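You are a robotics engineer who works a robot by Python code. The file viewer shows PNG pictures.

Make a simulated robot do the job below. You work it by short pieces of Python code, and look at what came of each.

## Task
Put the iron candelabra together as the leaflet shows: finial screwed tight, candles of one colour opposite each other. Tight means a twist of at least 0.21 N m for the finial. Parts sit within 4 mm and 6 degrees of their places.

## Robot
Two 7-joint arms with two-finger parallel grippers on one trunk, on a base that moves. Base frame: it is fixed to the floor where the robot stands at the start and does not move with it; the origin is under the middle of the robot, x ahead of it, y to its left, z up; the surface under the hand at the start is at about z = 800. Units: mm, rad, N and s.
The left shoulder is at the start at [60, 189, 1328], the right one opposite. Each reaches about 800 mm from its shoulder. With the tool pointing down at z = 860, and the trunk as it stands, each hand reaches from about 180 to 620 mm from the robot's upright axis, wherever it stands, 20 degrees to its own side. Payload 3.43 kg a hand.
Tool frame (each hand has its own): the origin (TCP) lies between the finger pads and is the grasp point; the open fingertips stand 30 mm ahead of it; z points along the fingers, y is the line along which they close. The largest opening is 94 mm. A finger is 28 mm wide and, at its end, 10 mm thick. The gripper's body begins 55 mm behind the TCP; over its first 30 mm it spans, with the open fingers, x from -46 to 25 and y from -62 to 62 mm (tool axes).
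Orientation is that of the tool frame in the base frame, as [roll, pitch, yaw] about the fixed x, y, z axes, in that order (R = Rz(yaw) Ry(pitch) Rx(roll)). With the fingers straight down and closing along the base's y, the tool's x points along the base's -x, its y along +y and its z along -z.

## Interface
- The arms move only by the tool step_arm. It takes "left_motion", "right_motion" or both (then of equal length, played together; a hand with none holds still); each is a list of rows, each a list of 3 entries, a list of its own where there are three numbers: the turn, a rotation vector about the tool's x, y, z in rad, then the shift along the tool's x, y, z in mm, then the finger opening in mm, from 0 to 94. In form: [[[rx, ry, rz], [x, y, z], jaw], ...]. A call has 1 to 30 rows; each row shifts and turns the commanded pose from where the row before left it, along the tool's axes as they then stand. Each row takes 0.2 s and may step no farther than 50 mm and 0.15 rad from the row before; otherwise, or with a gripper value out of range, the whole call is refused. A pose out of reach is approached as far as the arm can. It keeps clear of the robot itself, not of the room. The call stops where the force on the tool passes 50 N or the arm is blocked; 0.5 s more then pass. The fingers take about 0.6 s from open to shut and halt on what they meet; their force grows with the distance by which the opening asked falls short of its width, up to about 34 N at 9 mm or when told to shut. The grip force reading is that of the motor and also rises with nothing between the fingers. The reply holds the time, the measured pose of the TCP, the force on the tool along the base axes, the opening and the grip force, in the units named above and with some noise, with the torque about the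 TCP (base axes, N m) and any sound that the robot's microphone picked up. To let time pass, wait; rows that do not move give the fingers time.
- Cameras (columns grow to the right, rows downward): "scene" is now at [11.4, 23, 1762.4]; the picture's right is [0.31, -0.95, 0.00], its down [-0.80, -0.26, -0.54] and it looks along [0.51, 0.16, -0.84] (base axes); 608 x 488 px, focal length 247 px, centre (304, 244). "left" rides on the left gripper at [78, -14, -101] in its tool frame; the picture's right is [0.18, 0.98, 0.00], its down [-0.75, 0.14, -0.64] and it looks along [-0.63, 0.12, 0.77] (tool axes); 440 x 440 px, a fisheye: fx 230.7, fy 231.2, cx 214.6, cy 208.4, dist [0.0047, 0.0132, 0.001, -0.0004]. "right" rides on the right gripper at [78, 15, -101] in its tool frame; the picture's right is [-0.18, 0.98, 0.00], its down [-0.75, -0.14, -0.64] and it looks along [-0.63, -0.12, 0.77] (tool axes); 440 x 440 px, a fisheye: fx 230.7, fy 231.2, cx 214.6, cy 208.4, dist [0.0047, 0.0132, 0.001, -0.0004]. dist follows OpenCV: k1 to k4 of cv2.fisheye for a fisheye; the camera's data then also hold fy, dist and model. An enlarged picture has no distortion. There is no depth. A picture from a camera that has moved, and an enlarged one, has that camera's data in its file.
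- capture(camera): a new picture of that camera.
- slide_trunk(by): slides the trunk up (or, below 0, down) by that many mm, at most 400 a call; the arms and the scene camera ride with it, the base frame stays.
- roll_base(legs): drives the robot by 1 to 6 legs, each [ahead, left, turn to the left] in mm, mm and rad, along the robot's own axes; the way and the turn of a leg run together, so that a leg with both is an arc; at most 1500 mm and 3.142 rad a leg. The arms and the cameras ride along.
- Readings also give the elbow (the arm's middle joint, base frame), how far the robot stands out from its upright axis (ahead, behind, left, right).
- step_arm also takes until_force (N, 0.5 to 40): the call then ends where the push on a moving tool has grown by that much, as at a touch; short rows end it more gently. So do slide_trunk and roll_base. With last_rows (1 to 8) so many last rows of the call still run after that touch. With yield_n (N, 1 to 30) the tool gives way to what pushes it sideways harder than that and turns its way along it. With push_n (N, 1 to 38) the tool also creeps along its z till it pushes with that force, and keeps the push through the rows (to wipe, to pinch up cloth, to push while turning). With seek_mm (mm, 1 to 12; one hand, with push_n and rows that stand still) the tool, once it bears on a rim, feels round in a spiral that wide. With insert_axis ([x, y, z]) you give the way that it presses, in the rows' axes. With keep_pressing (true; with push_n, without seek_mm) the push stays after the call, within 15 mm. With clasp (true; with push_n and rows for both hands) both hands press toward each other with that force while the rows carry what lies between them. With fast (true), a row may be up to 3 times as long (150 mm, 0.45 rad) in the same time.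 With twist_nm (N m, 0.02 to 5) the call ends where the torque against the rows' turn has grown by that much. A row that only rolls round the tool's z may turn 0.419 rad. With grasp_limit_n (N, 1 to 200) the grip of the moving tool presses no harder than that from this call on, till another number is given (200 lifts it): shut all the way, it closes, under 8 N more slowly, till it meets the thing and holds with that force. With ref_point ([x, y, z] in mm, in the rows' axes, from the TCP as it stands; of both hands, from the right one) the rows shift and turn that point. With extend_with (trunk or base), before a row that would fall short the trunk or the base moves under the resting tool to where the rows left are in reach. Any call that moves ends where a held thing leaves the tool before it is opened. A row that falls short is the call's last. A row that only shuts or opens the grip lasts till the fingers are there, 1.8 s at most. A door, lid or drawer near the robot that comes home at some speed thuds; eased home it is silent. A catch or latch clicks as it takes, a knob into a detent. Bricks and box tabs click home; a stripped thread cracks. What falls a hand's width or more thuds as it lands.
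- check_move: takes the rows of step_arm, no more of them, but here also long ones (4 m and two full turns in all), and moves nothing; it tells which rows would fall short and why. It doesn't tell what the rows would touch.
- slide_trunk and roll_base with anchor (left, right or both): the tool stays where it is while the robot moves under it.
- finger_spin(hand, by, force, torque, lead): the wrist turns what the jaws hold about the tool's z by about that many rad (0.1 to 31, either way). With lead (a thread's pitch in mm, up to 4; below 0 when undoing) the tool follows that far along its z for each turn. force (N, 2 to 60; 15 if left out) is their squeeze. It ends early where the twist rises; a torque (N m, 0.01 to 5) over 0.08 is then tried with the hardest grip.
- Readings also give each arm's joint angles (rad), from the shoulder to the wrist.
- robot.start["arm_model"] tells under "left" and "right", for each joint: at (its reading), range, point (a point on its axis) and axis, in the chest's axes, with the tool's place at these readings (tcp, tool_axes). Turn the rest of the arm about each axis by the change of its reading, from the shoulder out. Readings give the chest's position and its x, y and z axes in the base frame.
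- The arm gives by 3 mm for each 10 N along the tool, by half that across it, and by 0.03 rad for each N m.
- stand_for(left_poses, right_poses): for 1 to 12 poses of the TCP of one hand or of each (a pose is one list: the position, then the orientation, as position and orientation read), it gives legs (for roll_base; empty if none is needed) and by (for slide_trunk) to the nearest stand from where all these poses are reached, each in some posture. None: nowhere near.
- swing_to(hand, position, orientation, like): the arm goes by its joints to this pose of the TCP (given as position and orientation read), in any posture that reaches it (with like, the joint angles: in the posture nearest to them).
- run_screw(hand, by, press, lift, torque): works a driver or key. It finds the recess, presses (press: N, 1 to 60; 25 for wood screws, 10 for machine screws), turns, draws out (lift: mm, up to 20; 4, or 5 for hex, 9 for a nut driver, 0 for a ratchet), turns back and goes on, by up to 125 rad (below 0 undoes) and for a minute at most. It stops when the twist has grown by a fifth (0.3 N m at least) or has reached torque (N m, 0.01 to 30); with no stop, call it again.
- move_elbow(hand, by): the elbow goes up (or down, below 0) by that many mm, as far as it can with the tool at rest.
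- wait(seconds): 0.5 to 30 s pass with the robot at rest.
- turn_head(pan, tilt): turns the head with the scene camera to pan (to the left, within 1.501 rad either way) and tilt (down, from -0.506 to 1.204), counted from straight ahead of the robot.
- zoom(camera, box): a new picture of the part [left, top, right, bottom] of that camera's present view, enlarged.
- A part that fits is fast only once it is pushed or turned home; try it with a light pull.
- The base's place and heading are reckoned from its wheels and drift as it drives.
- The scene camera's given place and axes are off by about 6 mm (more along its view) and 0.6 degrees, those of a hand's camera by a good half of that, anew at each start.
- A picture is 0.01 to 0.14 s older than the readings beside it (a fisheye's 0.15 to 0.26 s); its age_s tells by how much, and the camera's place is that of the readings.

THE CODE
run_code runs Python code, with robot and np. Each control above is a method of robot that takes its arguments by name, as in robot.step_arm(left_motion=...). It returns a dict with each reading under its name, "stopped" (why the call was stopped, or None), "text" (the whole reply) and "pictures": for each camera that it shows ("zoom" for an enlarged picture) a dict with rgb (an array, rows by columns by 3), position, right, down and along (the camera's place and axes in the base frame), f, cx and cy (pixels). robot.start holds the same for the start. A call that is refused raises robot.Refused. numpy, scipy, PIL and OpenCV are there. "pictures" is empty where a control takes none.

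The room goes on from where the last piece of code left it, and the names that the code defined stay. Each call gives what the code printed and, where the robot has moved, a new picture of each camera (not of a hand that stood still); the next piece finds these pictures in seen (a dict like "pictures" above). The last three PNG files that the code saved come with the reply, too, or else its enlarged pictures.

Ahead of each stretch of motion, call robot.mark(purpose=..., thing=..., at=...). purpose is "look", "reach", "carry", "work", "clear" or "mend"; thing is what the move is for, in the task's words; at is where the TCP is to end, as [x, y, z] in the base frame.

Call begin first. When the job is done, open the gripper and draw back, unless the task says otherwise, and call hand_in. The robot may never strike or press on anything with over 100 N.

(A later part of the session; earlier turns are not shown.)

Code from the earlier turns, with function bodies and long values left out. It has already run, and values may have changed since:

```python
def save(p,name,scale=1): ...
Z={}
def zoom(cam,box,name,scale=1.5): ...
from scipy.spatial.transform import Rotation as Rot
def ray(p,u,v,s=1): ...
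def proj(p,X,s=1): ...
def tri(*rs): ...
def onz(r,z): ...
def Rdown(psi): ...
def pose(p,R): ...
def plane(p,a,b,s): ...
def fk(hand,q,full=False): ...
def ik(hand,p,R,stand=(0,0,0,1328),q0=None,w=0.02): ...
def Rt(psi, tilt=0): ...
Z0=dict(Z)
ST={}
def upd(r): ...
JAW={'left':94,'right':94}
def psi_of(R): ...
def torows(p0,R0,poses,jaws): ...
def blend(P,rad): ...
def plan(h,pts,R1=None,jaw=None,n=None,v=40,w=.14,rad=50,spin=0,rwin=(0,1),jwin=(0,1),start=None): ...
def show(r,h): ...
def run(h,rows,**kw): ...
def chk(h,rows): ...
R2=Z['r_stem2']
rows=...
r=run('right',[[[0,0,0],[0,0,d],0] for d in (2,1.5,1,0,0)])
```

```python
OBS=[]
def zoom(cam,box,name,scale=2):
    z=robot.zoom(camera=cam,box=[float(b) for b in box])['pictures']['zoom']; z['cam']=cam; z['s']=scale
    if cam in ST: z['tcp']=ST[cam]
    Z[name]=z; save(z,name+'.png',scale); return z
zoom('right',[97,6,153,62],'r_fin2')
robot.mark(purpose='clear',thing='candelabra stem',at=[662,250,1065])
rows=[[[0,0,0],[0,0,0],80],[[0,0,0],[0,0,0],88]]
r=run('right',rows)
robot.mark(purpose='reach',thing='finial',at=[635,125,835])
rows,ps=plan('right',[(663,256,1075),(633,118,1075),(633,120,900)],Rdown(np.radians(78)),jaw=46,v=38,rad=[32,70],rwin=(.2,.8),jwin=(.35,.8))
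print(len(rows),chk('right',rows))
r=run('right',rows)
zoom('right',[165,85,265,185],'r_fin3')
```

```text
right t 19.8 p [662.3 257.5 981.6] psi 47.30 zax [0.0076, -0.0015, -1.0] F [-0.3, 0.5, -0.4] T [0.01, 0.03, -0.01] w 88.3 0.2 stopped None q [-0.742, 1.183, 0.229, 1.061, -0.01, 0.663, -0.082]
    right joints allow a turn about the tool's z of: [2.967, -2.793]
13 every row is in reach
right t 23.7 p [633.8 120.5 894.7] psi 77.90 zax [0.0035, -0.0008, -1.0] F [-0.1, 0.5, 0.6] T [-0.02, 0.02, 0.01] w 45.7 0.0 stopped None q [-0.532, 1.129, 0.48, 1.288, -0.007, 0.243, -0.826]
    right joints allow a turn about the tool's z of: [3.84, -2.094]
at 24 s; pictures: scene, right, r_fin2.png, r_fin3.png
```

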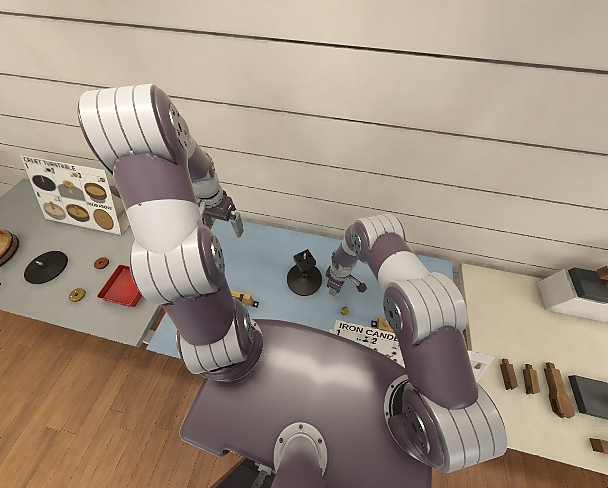

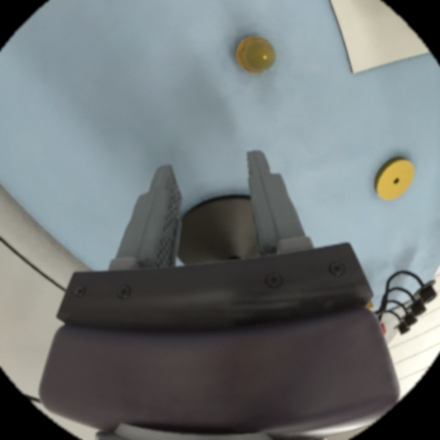

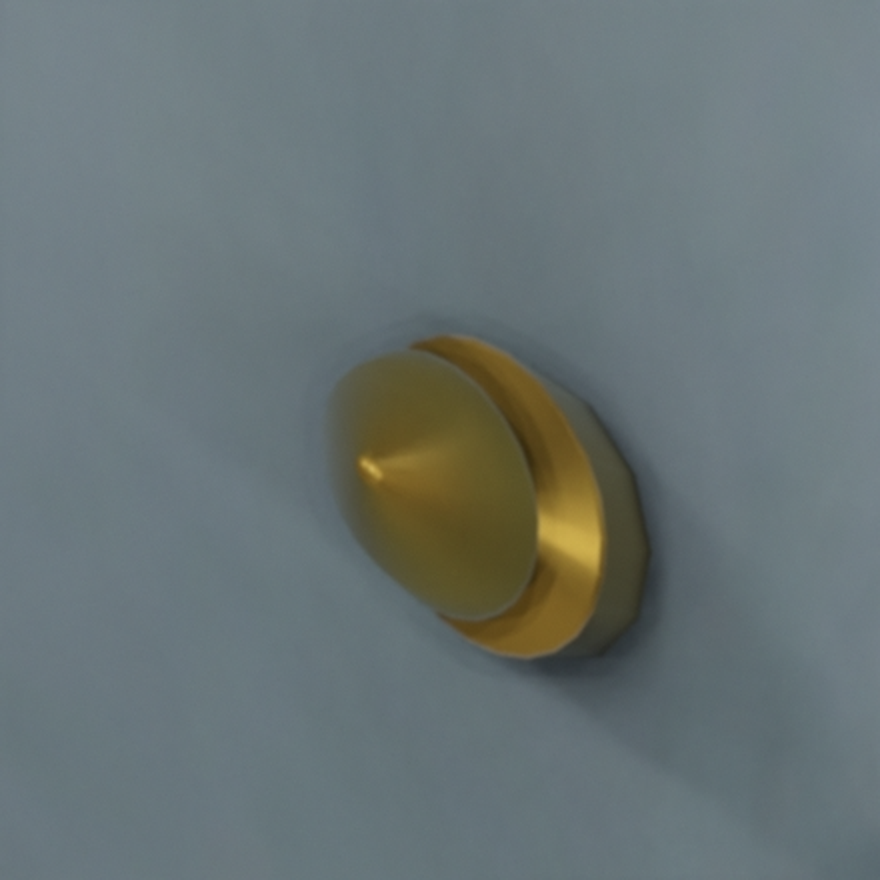

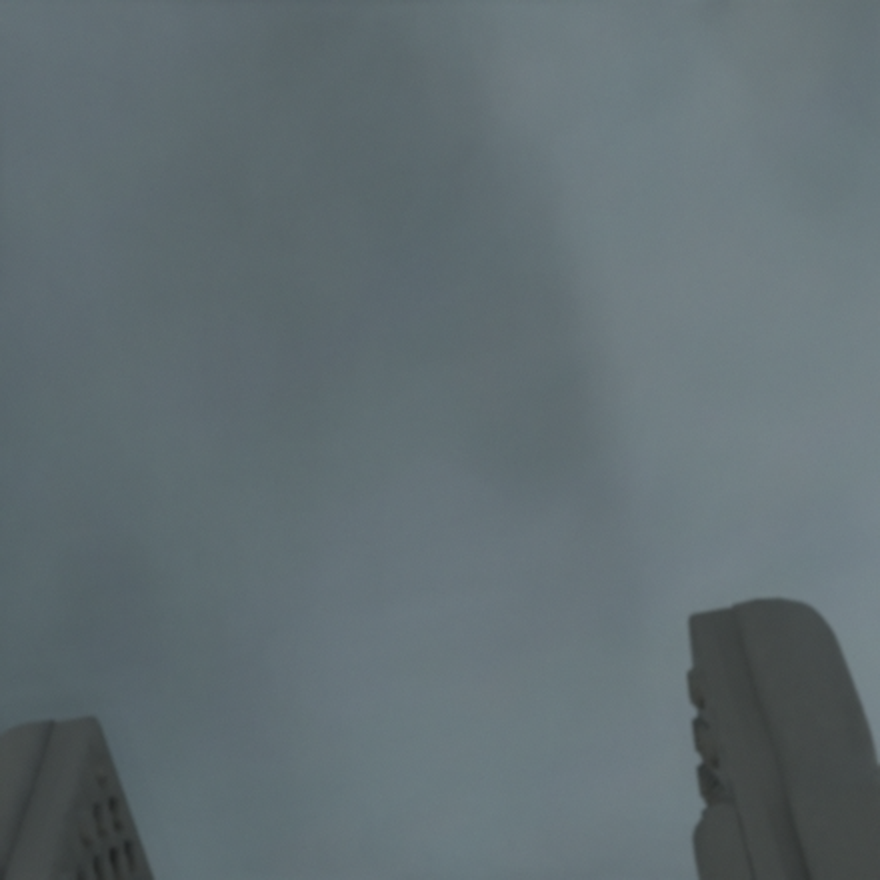

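```python
print('before',tri(ray(Z['r_fin2'],368,466,2),ray(Z['r_fin'],471,550,2)))
zoom('right',[226,25,286,85],'r_fin3')
zoom('scene',[320,290,370,335],'s_fin3',1.6)
p=robot.capture(camera='left')['pictures']['left'];save(p,'left.png',2)
print([np.round(x[0]).tolist() for x in ps])
```

```text
before (array([638.72, 120.89, 855.18]), array([1., 1.]))
[[662.0, 257.0, 988.0], [663.0, 257.0, 1009.0], [663.0, 257.0, 1042.0], [660.0, 241.0, 1072.0], [652.0, 207.0, 1075.0], [645.0, 172.0, 1074.0], [638.0, 140.0, 1061.0], [634.0, 122.0, 1032.0], [633.0, 119.0, 996.0], [633.0, 119.0, 961.0], [633.0, 120.0, 927.0], [633.0, 120.0, 907.0], [633.0, 120.0, 900.0]]
at 24 s; pictures: r_fin3.png, s_fin3.png, left.png
```

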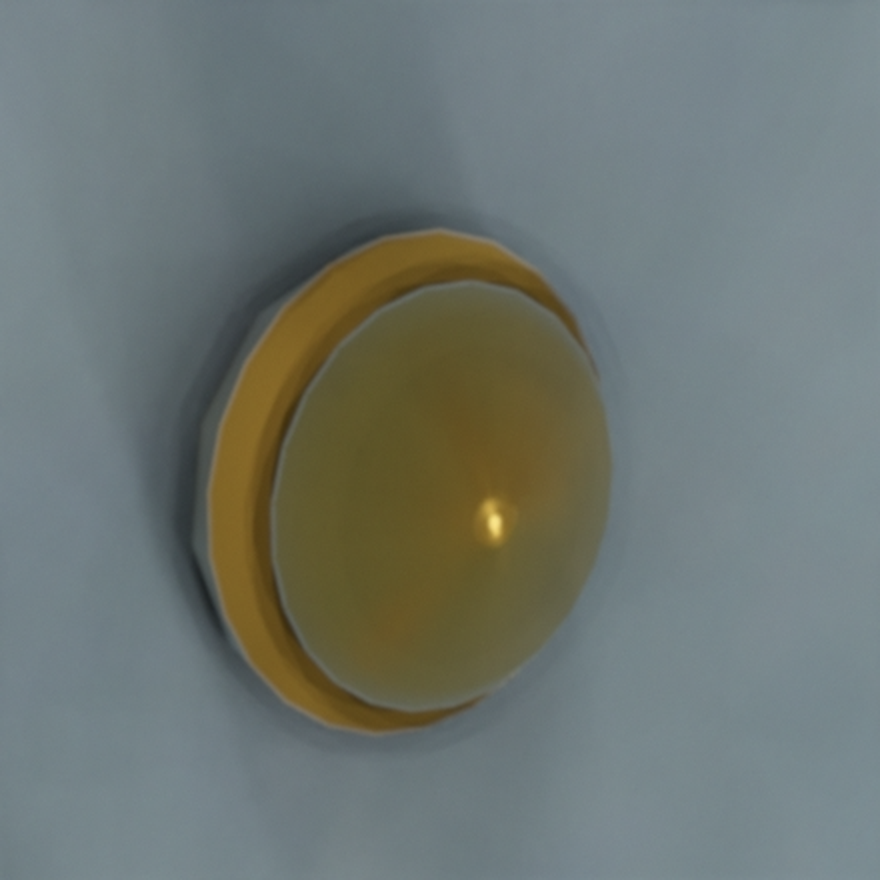

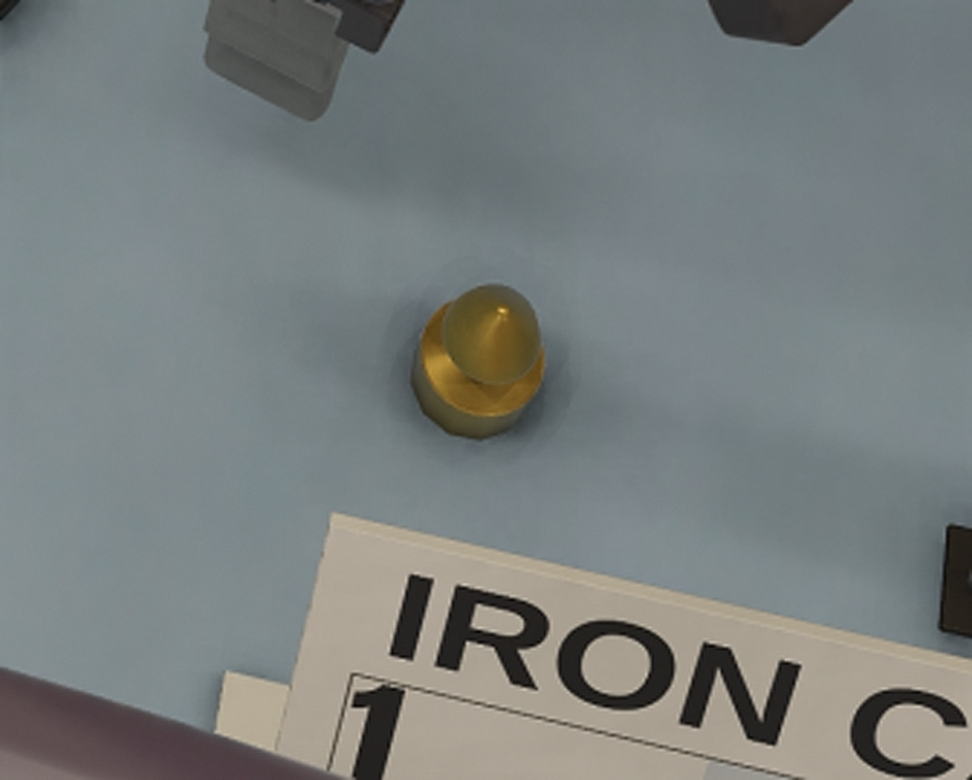

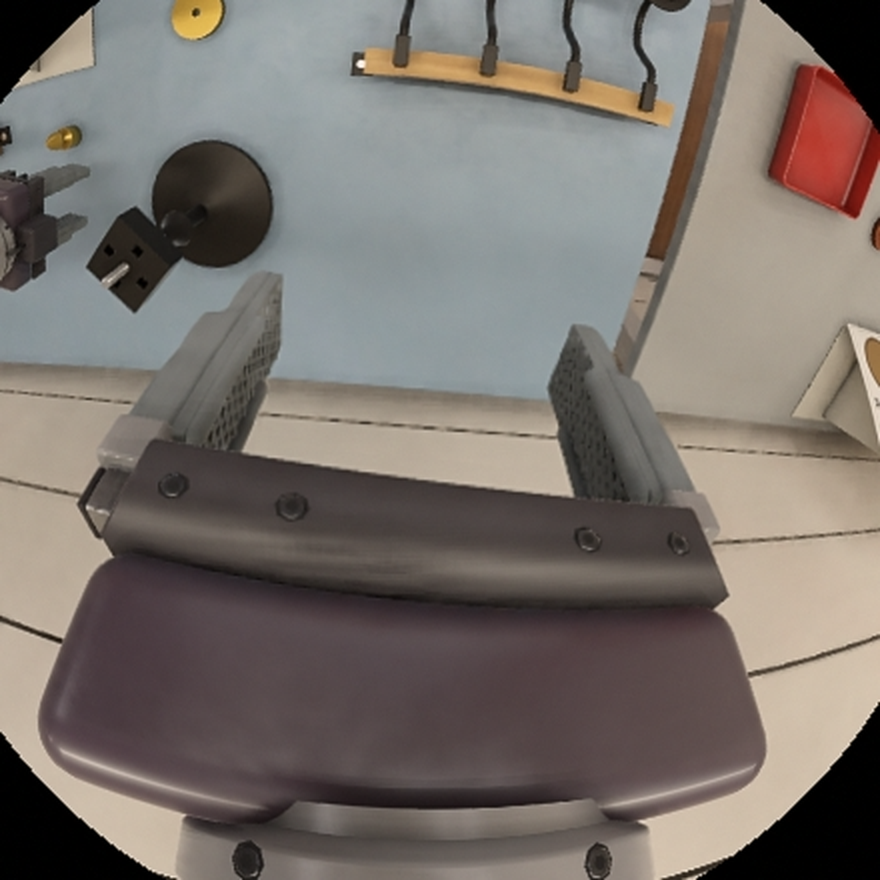

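```python
zoom('left',[5,42,60,97],'l_fin3')
zoom('left',[35,95,100,160],'l_hub0')
r3=ray(Z['r_fin3'],494,521,2)
print(onz(r3,853), tri(r3,ray(Z['s_fin3'],502,313,1.6)))
print('leaf corner',tri(ray(Z['s_fin3'],333,514,1.6),ray(Z['r_disc'],655,333,2)))
def ellc(p,pts,z,s=2):
    X=np.array([onz(ray(p,*uv,s),z)[:2] for uv in pts]);A=np.c_[2*X,np.ones(len(X))];k=np.linalg.lstsq(A,(X**2).sum(1),rcond=None)[0]
    r=np.sqrt(k[2]+k[0]**2+k[1]**2);return k[:2],r,np.std(np.linalg.norm(X-k[:2],axis=1))
col=[(440,230),(497,243),(548,281),(381,243),(322,273),(266,331),(227,405),(209,492),(213,573),(236,645),(283,704),(330,727),(375,735),(440,722)]
for z in (818,822,826): print(z,ellc(Z['r_fin3'],col,z))
print([ (onz(ray(Z['r_fin3'],*uv,2),803)) for uv in [(193,540),(203,428),(262,312),(223,630)]])
```

```text
[579.03  63.67 853.  ] (array([576.58,  67.69, 835.1 ]), array([2.09, 2.09]))
leaf corner (array([ 452.4 ,  104.07, 1064.92]), array([0.46, 0.46]))
818 (array([578.65,  63.94]), np.float64(14.361179553621158), np.float64(0.08540040617095326))
822 (array([579.22,  63.57]), np.float64(14.039720582074633), np.float64(0.08348881341951424))
826 (array([579.78,  63.2 ]), np.float64(13.718261610546891), np.float64(0.08157722066808348))
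[array([592.77,  61.24, 803.  ]), array([589.81,  55.01, 803.  ]), array([583.56,  50.34, 803.  ]), array([592.41,  67.72, 803.  ])]
at 24 s; pictures: l_fin3.png, l_hub0.png
```

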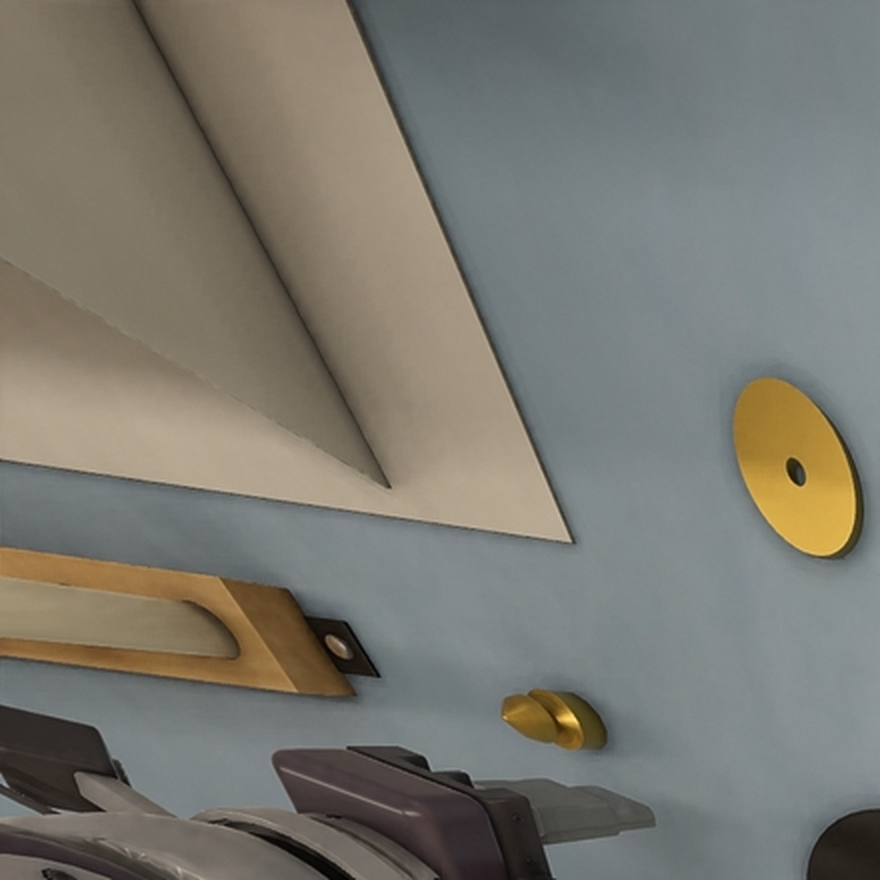

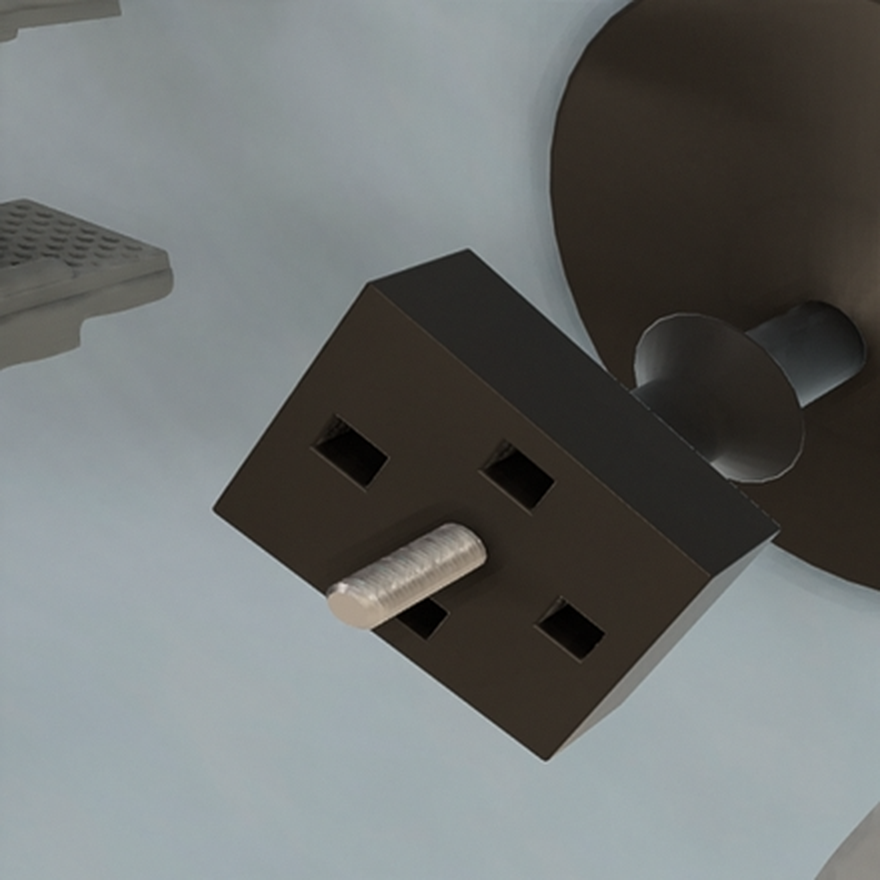

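```python
robot.mark(purpose='reach',thing='finial',at=[579,64,836])
rows,ps=plan('right',[(610,96,908),(579.2,63.6,905),(579.2,63.6,878)],Rdown(np.radians(78)),v=25,rad=20)
print(len(rows),chk('right',rows))
r=run('right',rows)
zoom('right',[155,95,275,215],'r_fin4')
```

```text
6 every row is in reach
right t 25.4 p [580.3  64.2 876.8] psi 77.84 zax [-0.0049, -0.001, -1.0] F [-0.7, 0.5, -0.1] T [-0.01, 0.0, -0.03] w 45.7 0.1 stopped None q [-0.466, 1.054, 0.632, 1.457, -0.005, 0.002, -0.894]
    right joints allow a turn about the tool's z of: [6.283, -4.887]
at 25 s; pictures: scene, right, r_fin4.png
```

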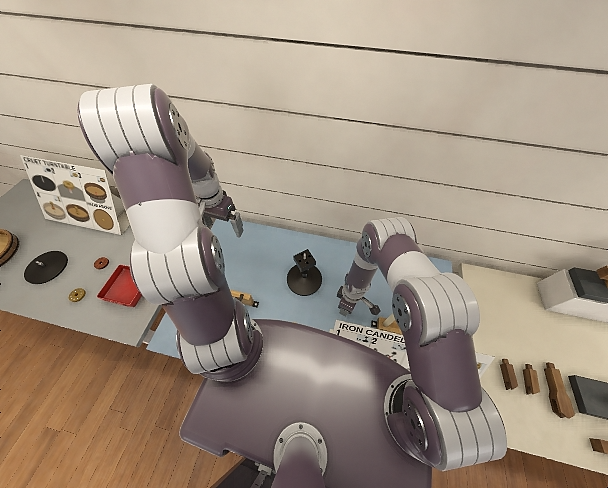

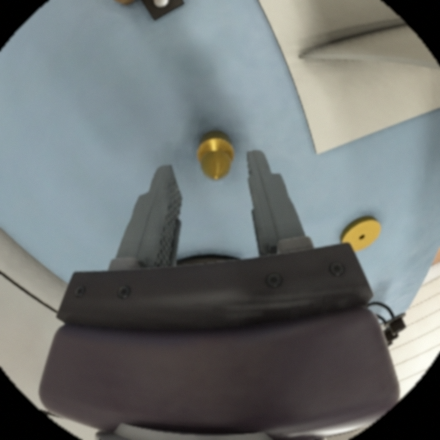

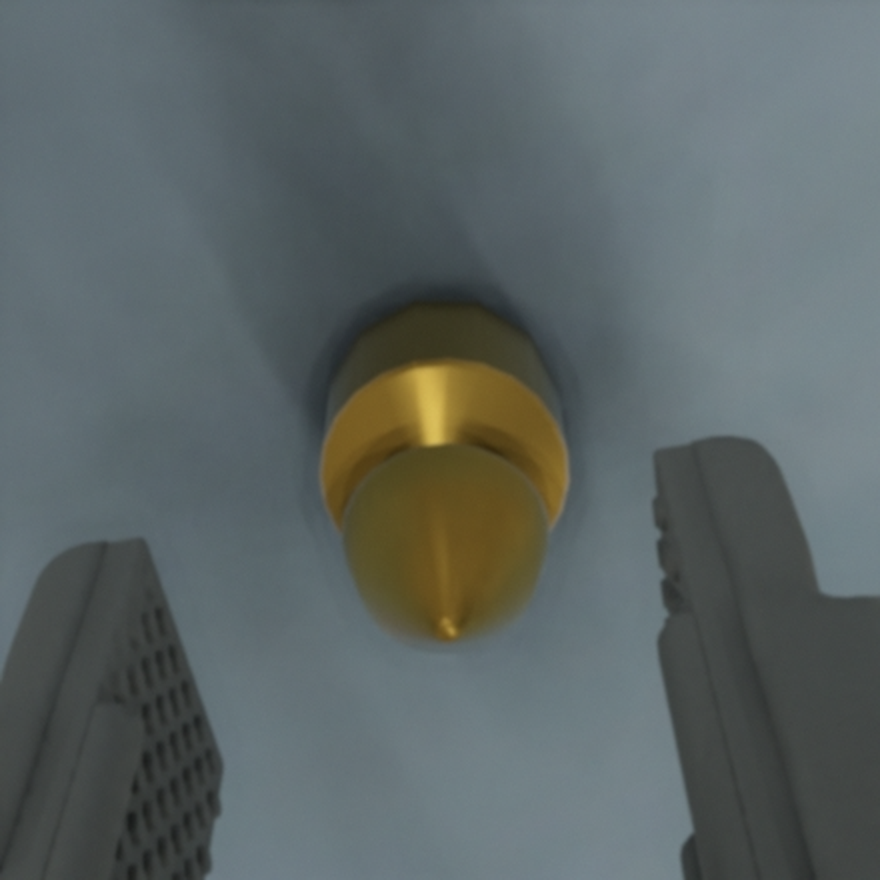

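```python
F3=Z['r_fin3'];F4=Z['r_fin4']
print('tip',tri(ray(F3,494,521,2),ray(F4,450,630,2)))
col4=[(321,470),(330,432),(360,388),(420,361),(470,362),(520,383),(556,422),(569,465),(565,500),(326,505)]
for z in (818,820,822,824): print(z,ellc(F3,col,z),ellc(F4,col4,z))
bot4=[(329,393),(360,336),(415,303),(478,305),(530,341),(562,400)]
for z in (800,802,804,806): print(z,ellc(F4,bot4,z))
print([onz(ray(F4,*uv,2),803)[:2] for uv in bot4])
# tool-frame rays
CAM={'left':None,'right':None}
def toolray(p,u,v,s=2):
    o,d=ray(p,u,v,s);t,R=p['tcp'];return R.inv().apply(o-t),R.inv().apply(d)
R2['tcp']=(np.array([800.9,-115.3,1070.6]),None)
def camtool(p): 
    t,R=p['tcp'];return R.inv().apply(p['position']-t),R.inv().apply(np.array([p['right'],p['down'],p['along']]))
for k in('r_fin2','r_fin3','r_fin4'): print(k,camtool(Z[k])[0],np.round(camtool(Z[k])[1],4).tolist())
o,M=camtool(F4)
def tr(p,u,v,s=2):
    d=np.array([(u/s-p['cx'])/p['f'],(v/s-p['cy'])/p['f'],1])@M;return d/np.linalg.norm(d)
for a,b,sg in [((764,447),(655,452),1),((84,562),(145,539),-1),((153,703),(223,766),-1)]:
    print(tri((o-[0,sg*47,0],tr(R2,*a)),(o-[0,sg*45.7/2,0],tr(F4,*b))))
```

```text
tip (array([578.73,  63.96, 854.21]), array([0.65, 0.65]))
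818 (array([578.65,  63.94]), np.float64(14.361179553621158), np.float64(0.08540040617095326)) (array([579.38,  66.43]), np.float64(14.308346926330884), np.float64(0.07842686393210825))
820 (array([578.93,  63.76]), np.float64(14.200450067856426), np.float64(0.0844446097952322)) (array([579.01,  65.5 ]), np.float64(14.130934069259368), np.float64(0.07745442916483579))
822 (array([579.22,  63.57]), np.float64(14.039720582074633), np.float64(0.08348881341951424)) (array([578.63,  64.57]), np.float64(13.953521212192559), np.float64(0.07648199439753055))
824 (array([579.5 ,  63.39]), np.float64(13.87899109631509), np.float64(0.08253301704379448)) (array([578.26,  63.64]), np.float64(13.776108355135838), np.float64(0.07550955963021758))
800 (array([579.59,  67.02]), np.float64(14.612576202988187), np.float64(0.19899914542989636))
802 (array([579.25,  66.17]), np.float64(14.449580372518668), np.float64(0.19677941151545034))
804 (array([578.92,  65.33]), np.float64(14.286584542072852), np.float64(0.19455967760077575))
806 (array([578.58,  64.49]), np.float64(14.123588711635392), np.float64(0.19233994368591123))
[array([590.77,  57.44]), array([584.34,  52.47]), array([576.77,  51.38]), array([570.06,  54.46]), array([565.97,  60.87]), array([564.96,  69.3 ])]
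r_fin2 [  77.07   14.34 -101.31] [[-0.1846, 0.9828, 0.0031], [-0.7526, -0.1393, -0.6435], [-0.6321, -0.1212, 0.7655]]
r_fin3 [  77.74   13.54 -102.05] [[-0.185, 0.9828, -0.0017], [-0.7538, -0.143, -0.6414], [-0.6306, -0.1173, 0.7672]]
r_fin4 [  77.78   15.37 -102.28] [[-0.1848, 0.9828, 0.0015], [-0.7549, -0.1409, -0.6406], [-0.6293, -0.1195, 0.7679]]
(array([14.55,  0.25, 23.01]), array([0.19, 0.19]))
(array([15.06, -0.99, 22.15]), array([0.13, 0.13]))
(array([-12.76,  -1.68,  24.06]), array([0.04, 0.04]))
at 25 s; pictures: none, as the robot has not moved
```

```python
for h in ('right','left'):
    for i in range(4):
        rr=robot.capture(camera=h);p=rr['pictures'][h];print(h,p['position'],np.round(p['along'],4).tolist(),np.round(p['right'],4).tolist())
print(rr.keys())
```

```text
right [549.4  -8.5 979.3] [0.2456, 0.5893, -0.7697] [-0.9218, 0.3876, 0.0026]
right [549.4  -8.5 979.3] [0.2456, 0.5893, -0.7697] [-0.9218, 0.3876, 0.0026]
right [549.4  -8.5 979.3] [0.2456, 0.5893, -0.7697] [-0.9218, 0.3876, 0.0026]
right [549.4  -8.5 979.3] [0.2456, 0.5893, -0.7697] [-0.9218, 0.3876, 0.0026]
left [ 511.9  477.  1286.5] [0.6286, 0.1136, -0.7694] [-0.1781, 0.984, -0.0003]
left [ 511.9  477.  1286.5] [0.6286, 0.1136, -0.7694] [-0.1781, 0.984, -0.0003]
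left [ 511.9  477.  1286.5] [0.6286, 0.1136, -0.7694] [-0.1781, 0.984, -0.0003]
left [ 511.9  477.  1286.5] [0.6286, 0.1136, -0.7694] [-0.1781, 0.984, -0.0003]
dict_keys(['stopped', 'text', 'taken', 'pictures'])
at 25 s; pictures: none, as the robot has not moved
```

```python
SAMP={'left':[],'right':[]}
def camR(p):
    return Rot.from_matrix(np.array([p['right'],p['down'],p['along']]).T)
def addsamp(h,p,t,R): SAMP[h].append((R.inv().apply(p['position']-t),R.inv()*camR(p)))
for k in('r_fin2','r_fin3','r_fin4'): addsamp('right',Z[k],*Z[k]['tcp'])
for h in SAMP: addsamp(h,robot.start['pictures'][h],np.array(robot.start[h+'_position']),Rot.from_euler('xyz',robot.start[h+'_orientation']))
addsamp('left',Z['l_hub0'],*Z['l_hub0']['tcp'])
def camin(h): return np.mean([s[0] for s in SAMP[h]],0),Rot.concatenate([s[1] for s in SAMP[h]]).mean()
def tcp_from(p,h=None):
    h=h or p['cam'];o,Q=camin(h);R=camR(p)*Q.inv();return p['position']-R.apply(o),R
def upd(r):
    for h in('left','right'):
        if h+'_position' in r:
            t,R=np.array(r[h+'_position'],float),Rot.from_euler('xyz',r[h+'_orientation'])
            p=robot.capture(camera=h)['pictures'][h]
            if np.linalg.norm(R.inv().apply(p['position']-t)-camin(h)[0])<3: addsamp(h,p,t,R)
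            ST[h]=tcp_from(p,h)
    ST['r']=r; return r
ST['right']=tcp_from(F4);print(ST['right'][0])
rows,ps=plan('right',[(578.4,65.1,834.5)],Rdown(np.radians(78)),jaw=40,v=15)
r=run('right',rows)
zoom('right',[155,115,275,235],'r_fin5')
```

```text
[579.29  63.84 877.27]
right t 26.8 p [576.66  66.18 835.03] psi 77.85 zax [-0.0006, 0.0001, -1.0] F [0.2, 0.1, -0.2] T [-0.02, -0.01, -0.02] w 40.1 0.1 stopped None q [-0.473, 1.206, 0.614, 1.333, 0.023, -0.014, -0.915]
    right joints allow a turn about the tool's z of: [6.283, -4.887]
at 27 s; pictures: scene, right, r_fin5.png
```

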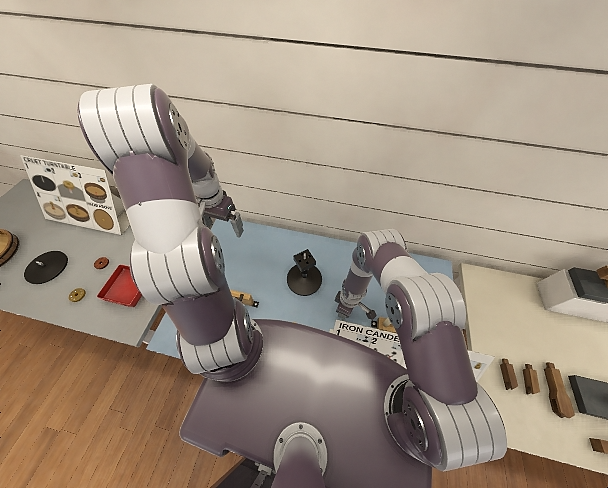

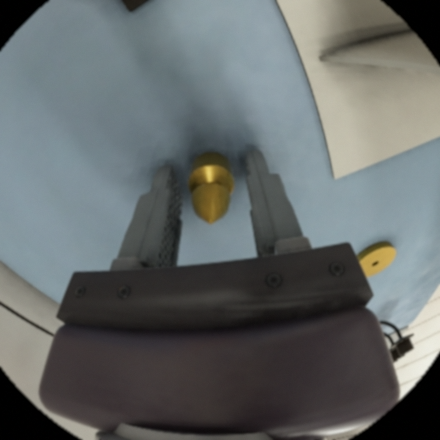

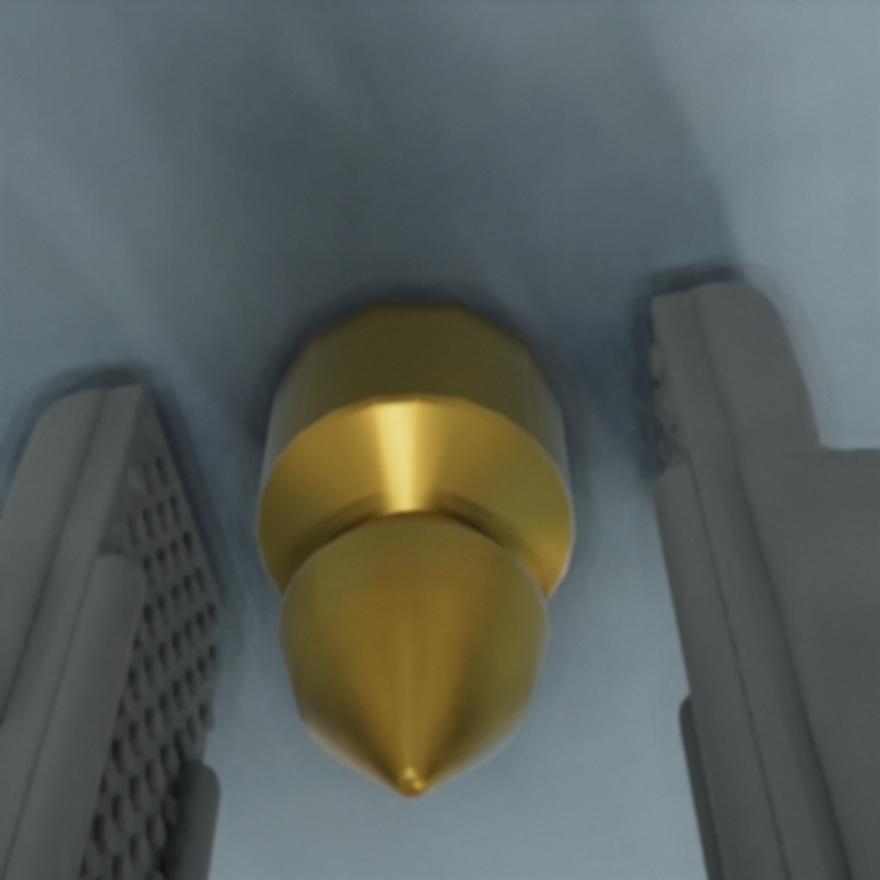

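```python
F5=zoom('right',[155,115,275,235],'r_fin5b')
print(F5['age_s'],F5['position'],Z['r_fin5']['position'],ST['r']['right_position'])
print('tip',tri(ray(F3,494,521,2),ray(F5,411,783,2)))
col5=[(258,525),(266,478),(300,433),(360,402),(420,397),(480,406),(530,438),(562,478),(575,530),(566,570),(266,567)]
for z in (822,823,824,825): print(z,ellc(F5,col5,z))
bot5=[(273,394),(308,335),(377,302),(456,305),(525,345),(563,415)]
for z in (804,806,808): print(z,ellc(F5,bot5,z))
```

```text
0.201 [546.2  -6.5 936.6] [546.2  -6.5 936.6] [577.6, 66.0, 835.4]
tip (array([578.58,  64.02, 854.2 ]), array([0.8, 0.8]))
822 (array([578.15,  64.95]), np.float64(13.98311857568036), np.float64(0.10877572978886108))
823 (array([577.87,  64.32]), np.float64(13.861101834189476), np.float64(0.10782655239066676))
824 (array([577.59,  63.7 ]), np.float64(13.739085092719069), np.float64(0.10687737499241554))
825 (array([577.32,  63.08]), np.float64(13.617068351254126), np.float64(0.10592819759416634))
804 (array([578.64,  65.4 ]), np.float64(14.399844656329742), np.float64(0.12913255471257967))
806 (array([578.15,  64.32]), np.float64(14.182652429280354), np.float64(0.12718485403783553))
808 (array([577.66,  63.23]), np.float64(13.965460202230895), np.float64(0.1252371533631034))
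at 27 s; pictures: r_fin5b.png
```

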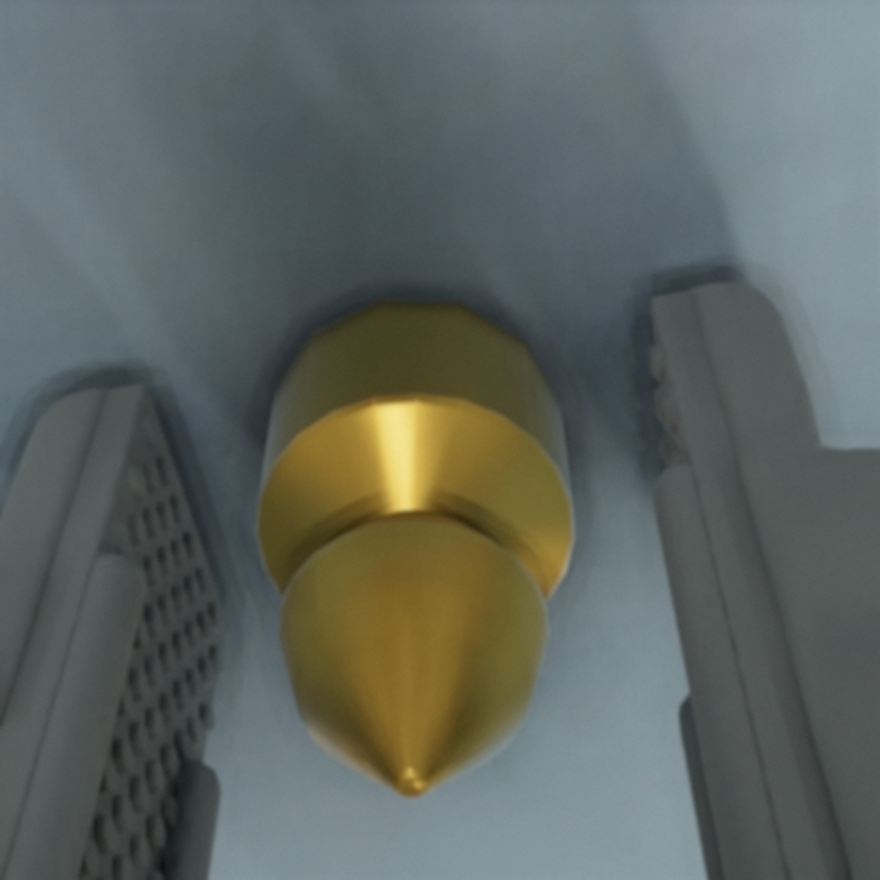

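```python
Z3=[0,0,0]
r=run('right',[[Z3,[0.8,-0.7,0],32],[Z3,Z3,0],[Z3,Z3,0]])
zoom('right',[155,115,275,235],'r_fin6')
```

```text
right t 27.5 p [576.9   65.51 835.1 ] psi 77.81 zax [-0.0019, -0.001, -1.0] F [-0.6, 0.8, 3.3] T [0.06, 0.09, -0.01] w 26.9 34.2 stopped None q [-0.471, 1.206, 0.614, 1.332, 0.021, -0.01, -0.915]
    right joints allow a turn about the tool's z of: [6.283, -4.887]
at 28 s; pictures: scene, right, r_fin6.png
```

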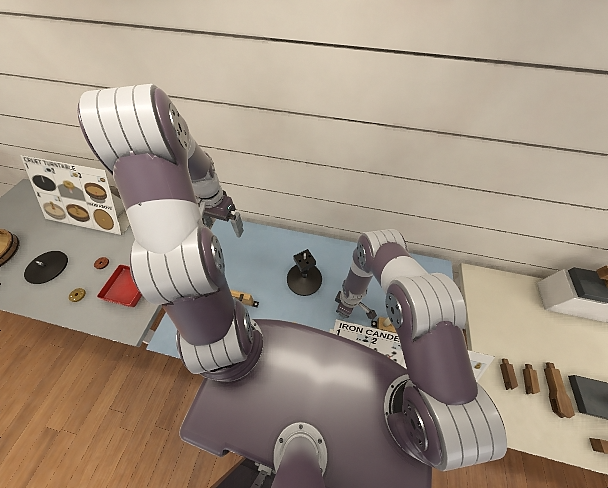

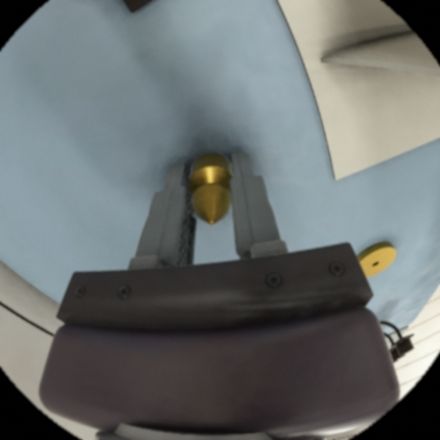

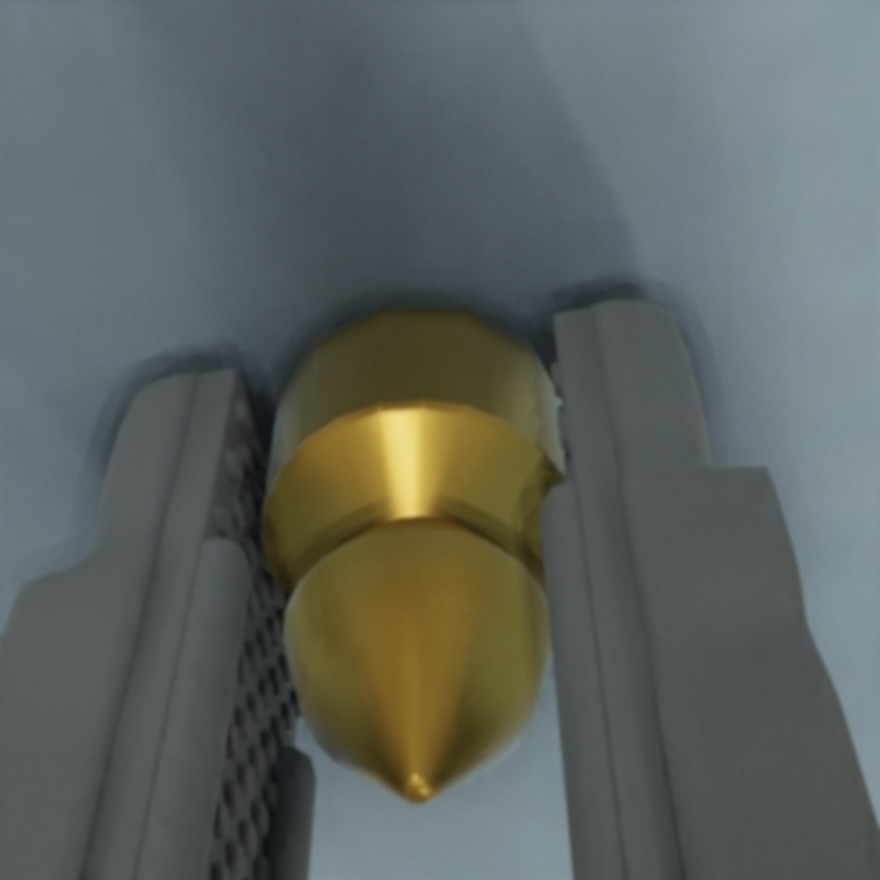

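```python
A0=Z0['l_a12'];A1=Z['l_rack']
for a,b in [((306,503),(284,473)),((353,507),(337,479)),((320,386),(289,302)),((371,392),(344,308)),((617,535),(609,517)),((662,538),(658,522)),((191,507),(175,511)),((203,420),(174,373)),((140,324),(161,461))]:
    print(tri(ray(A0,*a,2),ray(A1,*b,2)))
H0=Z['l_hub0']
hc=[(371,283),(709,574),(547,761),(213,511)]
for z in (975,978,981,984):
    P=np.array([onz(ray(H0,*c,2),z) for c in hc]);print(z,P.mean(0),np.round([np.linalg.norm(P[i]-P[i-1]) for i in range(4)],2),np.degrees(np.arctan2(*(P[3]+P[2]-P[0]-P[1])[[1,0]])))
for hole in ([(337,414),(389,457),(363,489),(311,446)],[(505,439),(555,481),(531,511),(480,468)],[(560,595),(606,633),(583,661),(537,624)]):
    P=np.array([onz(ray(H0,*c,2),981) for c in hole]);print(P.mean(0),np.round([np.linalg.norm(P[i]-P[i-1]) for i in range(4)],2))
```

```text
(array([492.35, 444.89, 884.3 ]), array([0.14, 0.14]))
(array([491.42, 455.7 , 883.93]), array([0.28, 0.28]))
(array([466.95, 442.34, 879.88]), array([0.08, 0.08]))
(array([465.93, 453.35, 880.53]), array([0.24, 0.24]))
(array([486.9 , 514.34, 885.1 ]), array([0.13, 0.13]))
(array([485.87, 524.74, 884.75]), array([0.39, 0.39]))
(array([502.24, 421.4 , 876.23]), array([0.12, 0.12]))
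(array([480.93, 419.75, 876.47]), array([0.1, 0.1]))
(array([491.81, 407.94, 807.77]), array([0.01, 0.01]))
975 [655.95 254.53 975.  ] [61.76 60.92 61.13 61.7 ] -42.36307262079081
978 [654.56 256.67 978.  ] [61.17 60.33 60.54 61.11] -42.36307262079085
981 [653.17 258.81 981.  ] [60.57 59.75 59.95 60.51] -42.363072620790874
984 [651.78 260.95 984.  ] [59.98 59.16 59.36 59.92] -42.363072620790795
[639.87 244.   981.  ] [9.14 8.76 9.29 8.86]
[638.8 271.8 981. ] [8.35 8.85 8.5  9.14]
[666.48 273.33 981.  ] [8.77 8.87 8.72 8.87]
at 28 s; pictures: none, as the robot has not moved
```

```python
def still(h,n=1,jaw=None): return [[[0,0,0],[0,0,0],JAW[h] if jaw is None else jaw] for _ in range(n)]
def setjaw(rows,j0,j1,frac):
    k=int(len(rows)*frac)
    for i,x in enumerate(rows): x[2]=float(j0 if i<k else j1)
    return rows
def run2(L_,R_rows,**kw):
    for i in range(0,len(L_),30):
        r=upd(robot.step_arm(left_motion=L_[i:i+30],right_motion=R_rows[i:i+30],**kw))
        if r['stopped']: break
    JAW['left']=L_[-1][2];JAW['right']=R_rows[-1][2];show(r,'left');show(r,'right');return r
Lr,ps=plan('left',[(485,452,1080),(477,449,965)],Rdown(np.radians(184.5)),spin=1,w=.3,rad=70,rwin=(0,.85))
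print(len(Lr),[round(np.degrees(psi_of(p[1]))) for p in ps],max(np.linalg.norm(x[0]) for x in Lr))
Lr=setjaw(Lr,94,32,.4)
Rr,ps=plan('right',[(590,62,1080),(610,-10,1125)],Rdown(np.radians(55)),n=len(Lr),rad=70,rwin=(.5,1))
print(max(np.linalg.norm(x[1]) for x in Rr))
Lr+=still('left',1,32);Rr+=still('right')
try:
    print(robot.check_move(left_motion=Lr,right_motion=Rr)['text'])
except Exception as e: print(e)
```

```text
15 [4, 17, 34, 52, 69, 86, 103, 120, 137, 154, 171, -178, -176, -176, -176] 0.2977877670568573
26.765931627391797
every row is in reach
at 28 s; pictures: scene
```

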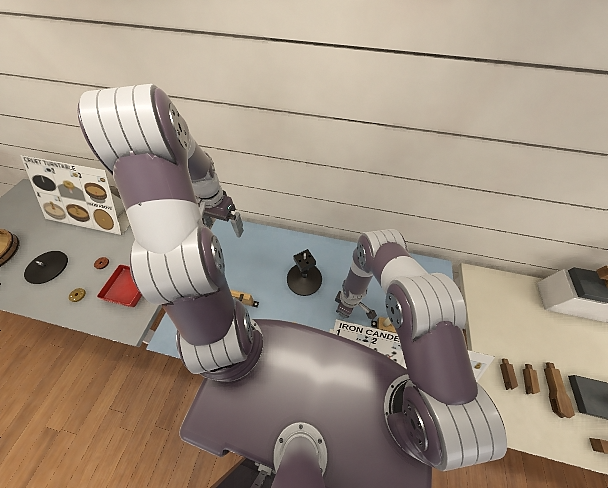

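```python
def purify(rows):
    # rows that roll by more than 0.145 rad carry no other turn; the small rest goes to the slower rows
    p=np.zeros(3);R=Rot.identity();ps=[]
    for x in rows:
        p=p+R.apply(x[1]);R=R*Rot.from_rotvec(x[0]);ps.append((p,R))
    out=[];p0=np.zeros(3);R0=Rot.identity()
    for (p,R),x in zip(ps,rows):
        rv=(R0.inv()*R).as_rotvec()
        if np.linalg.norm(rv)>.148: rv=np.array([0,0,rv[2]])
        out.append([[float(a) for a in rv],[float(a) for a in R0.inv().apply(p-p0)],x[2]]);p0=p;R0=R0*Rot.from_rotvec(rv)
    return out
robot.mark(purpose='reach',thing='first candelabra arm',at=[477,449,907])
try:
    r=run2(purify(Lr),Rr)
    zoom('left',[160,60,280,180],'l_b1')
except robot.Refused as e: print('refused',e)
```

```text
refused row 2 steps farther than a row can; nothing moved
at 28 s; pictures: scene
```

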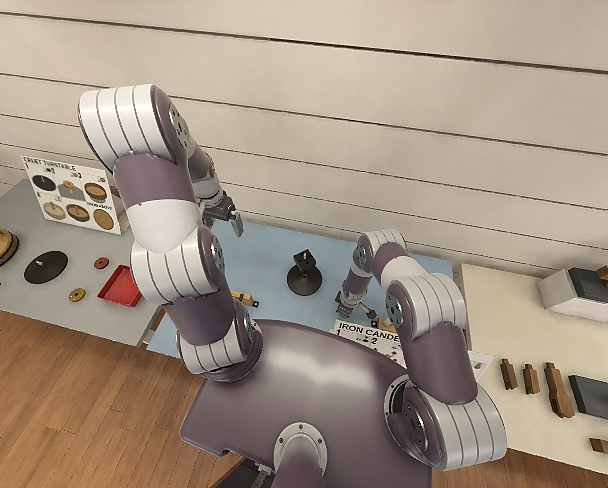

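```python
Lr,ps=plan('left',[(485,452,1080),(477,449,965)],Rdown(np.radians(184.5)),spin=1,w=.148,rad=70,rwin=(0,.95))
Lr=setjaw(Lr,94,32,.4)
Rr,ps=plan('right',[(590,62,1080),(610,-10,1125)],Rdown(np.radians(55)),v=30,rad=70,rwin=(.5,1))
Lr+=still('left',1,32);Rr+=still('right',len(Lr)-len(Rr));print(len(Lr))
r=run2(Lr,Rr)
zoom('left',[150,70,290,210],'l_b1')
```

```text
29
left t 34.1 p [475.02 449.26 965.86] psi -175.36 zax [-0.0014, -0.0039, -1.0] F [0.0, -1.3, 0.1] T [-0.02, 0.01, 0.06] w 32.1 0.0 stopped None q [0.688, 0.302, 1.269, 1.571, 0.689, 0.003, 1.852]
    left joints allow a turn about the tool's z of: [6.283, -3.316]
    right joints allow a turn about the tool's z of: [3.665, -2.094]
right t 34.1 p [ 610.45  -12.83 1124.79] psi 55.20 zax [0.0024, 0.002, -1.0] F [0.3, 0.9, -1.8] T [0.02, 0.01, 0.0] w 26.9 33.4 stopped None q [-0.213, 0.258, 0.579, 1.861, 0.005, 0.44, -0.761]
    left joints allow a turn about the tool's z of: [6.283, -3.316]
    right joints allow a turn about the tool's z of: [3.665, -2.094]
at 34 s; pictures: scene, right, left, l_b1.png
```

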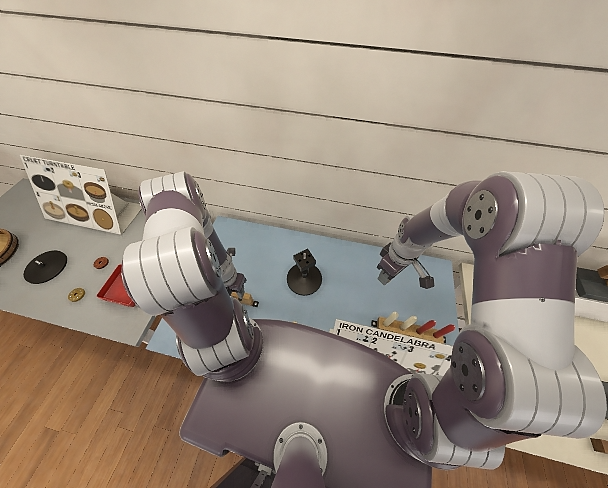

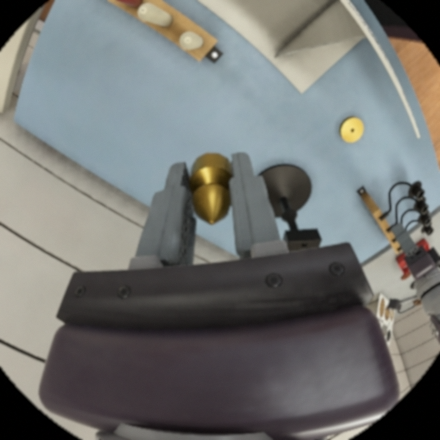

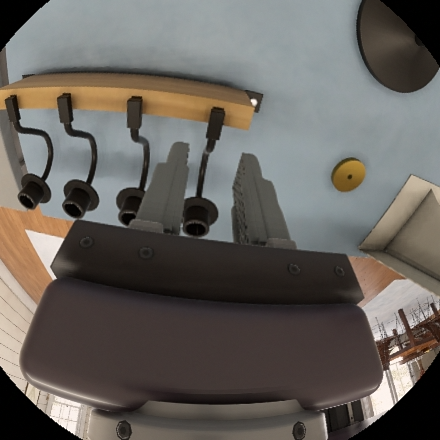

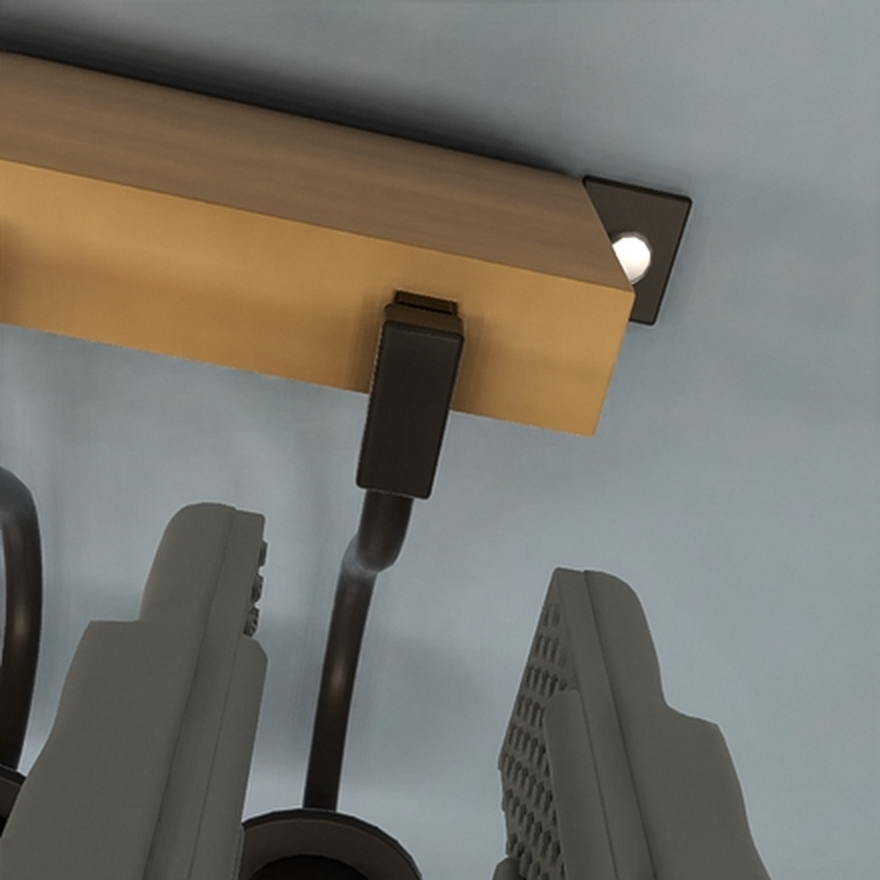

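```python
zoom('left',[188,88,248,148],'l_b1z')
zoom('left',[0,85,90,175],'l_b34')
zoom('left',[5,130,165,230],'l_cups')
```

```text
at 34 s; pictures: l_b1z.png, l_b34.png, l_cups.png
```

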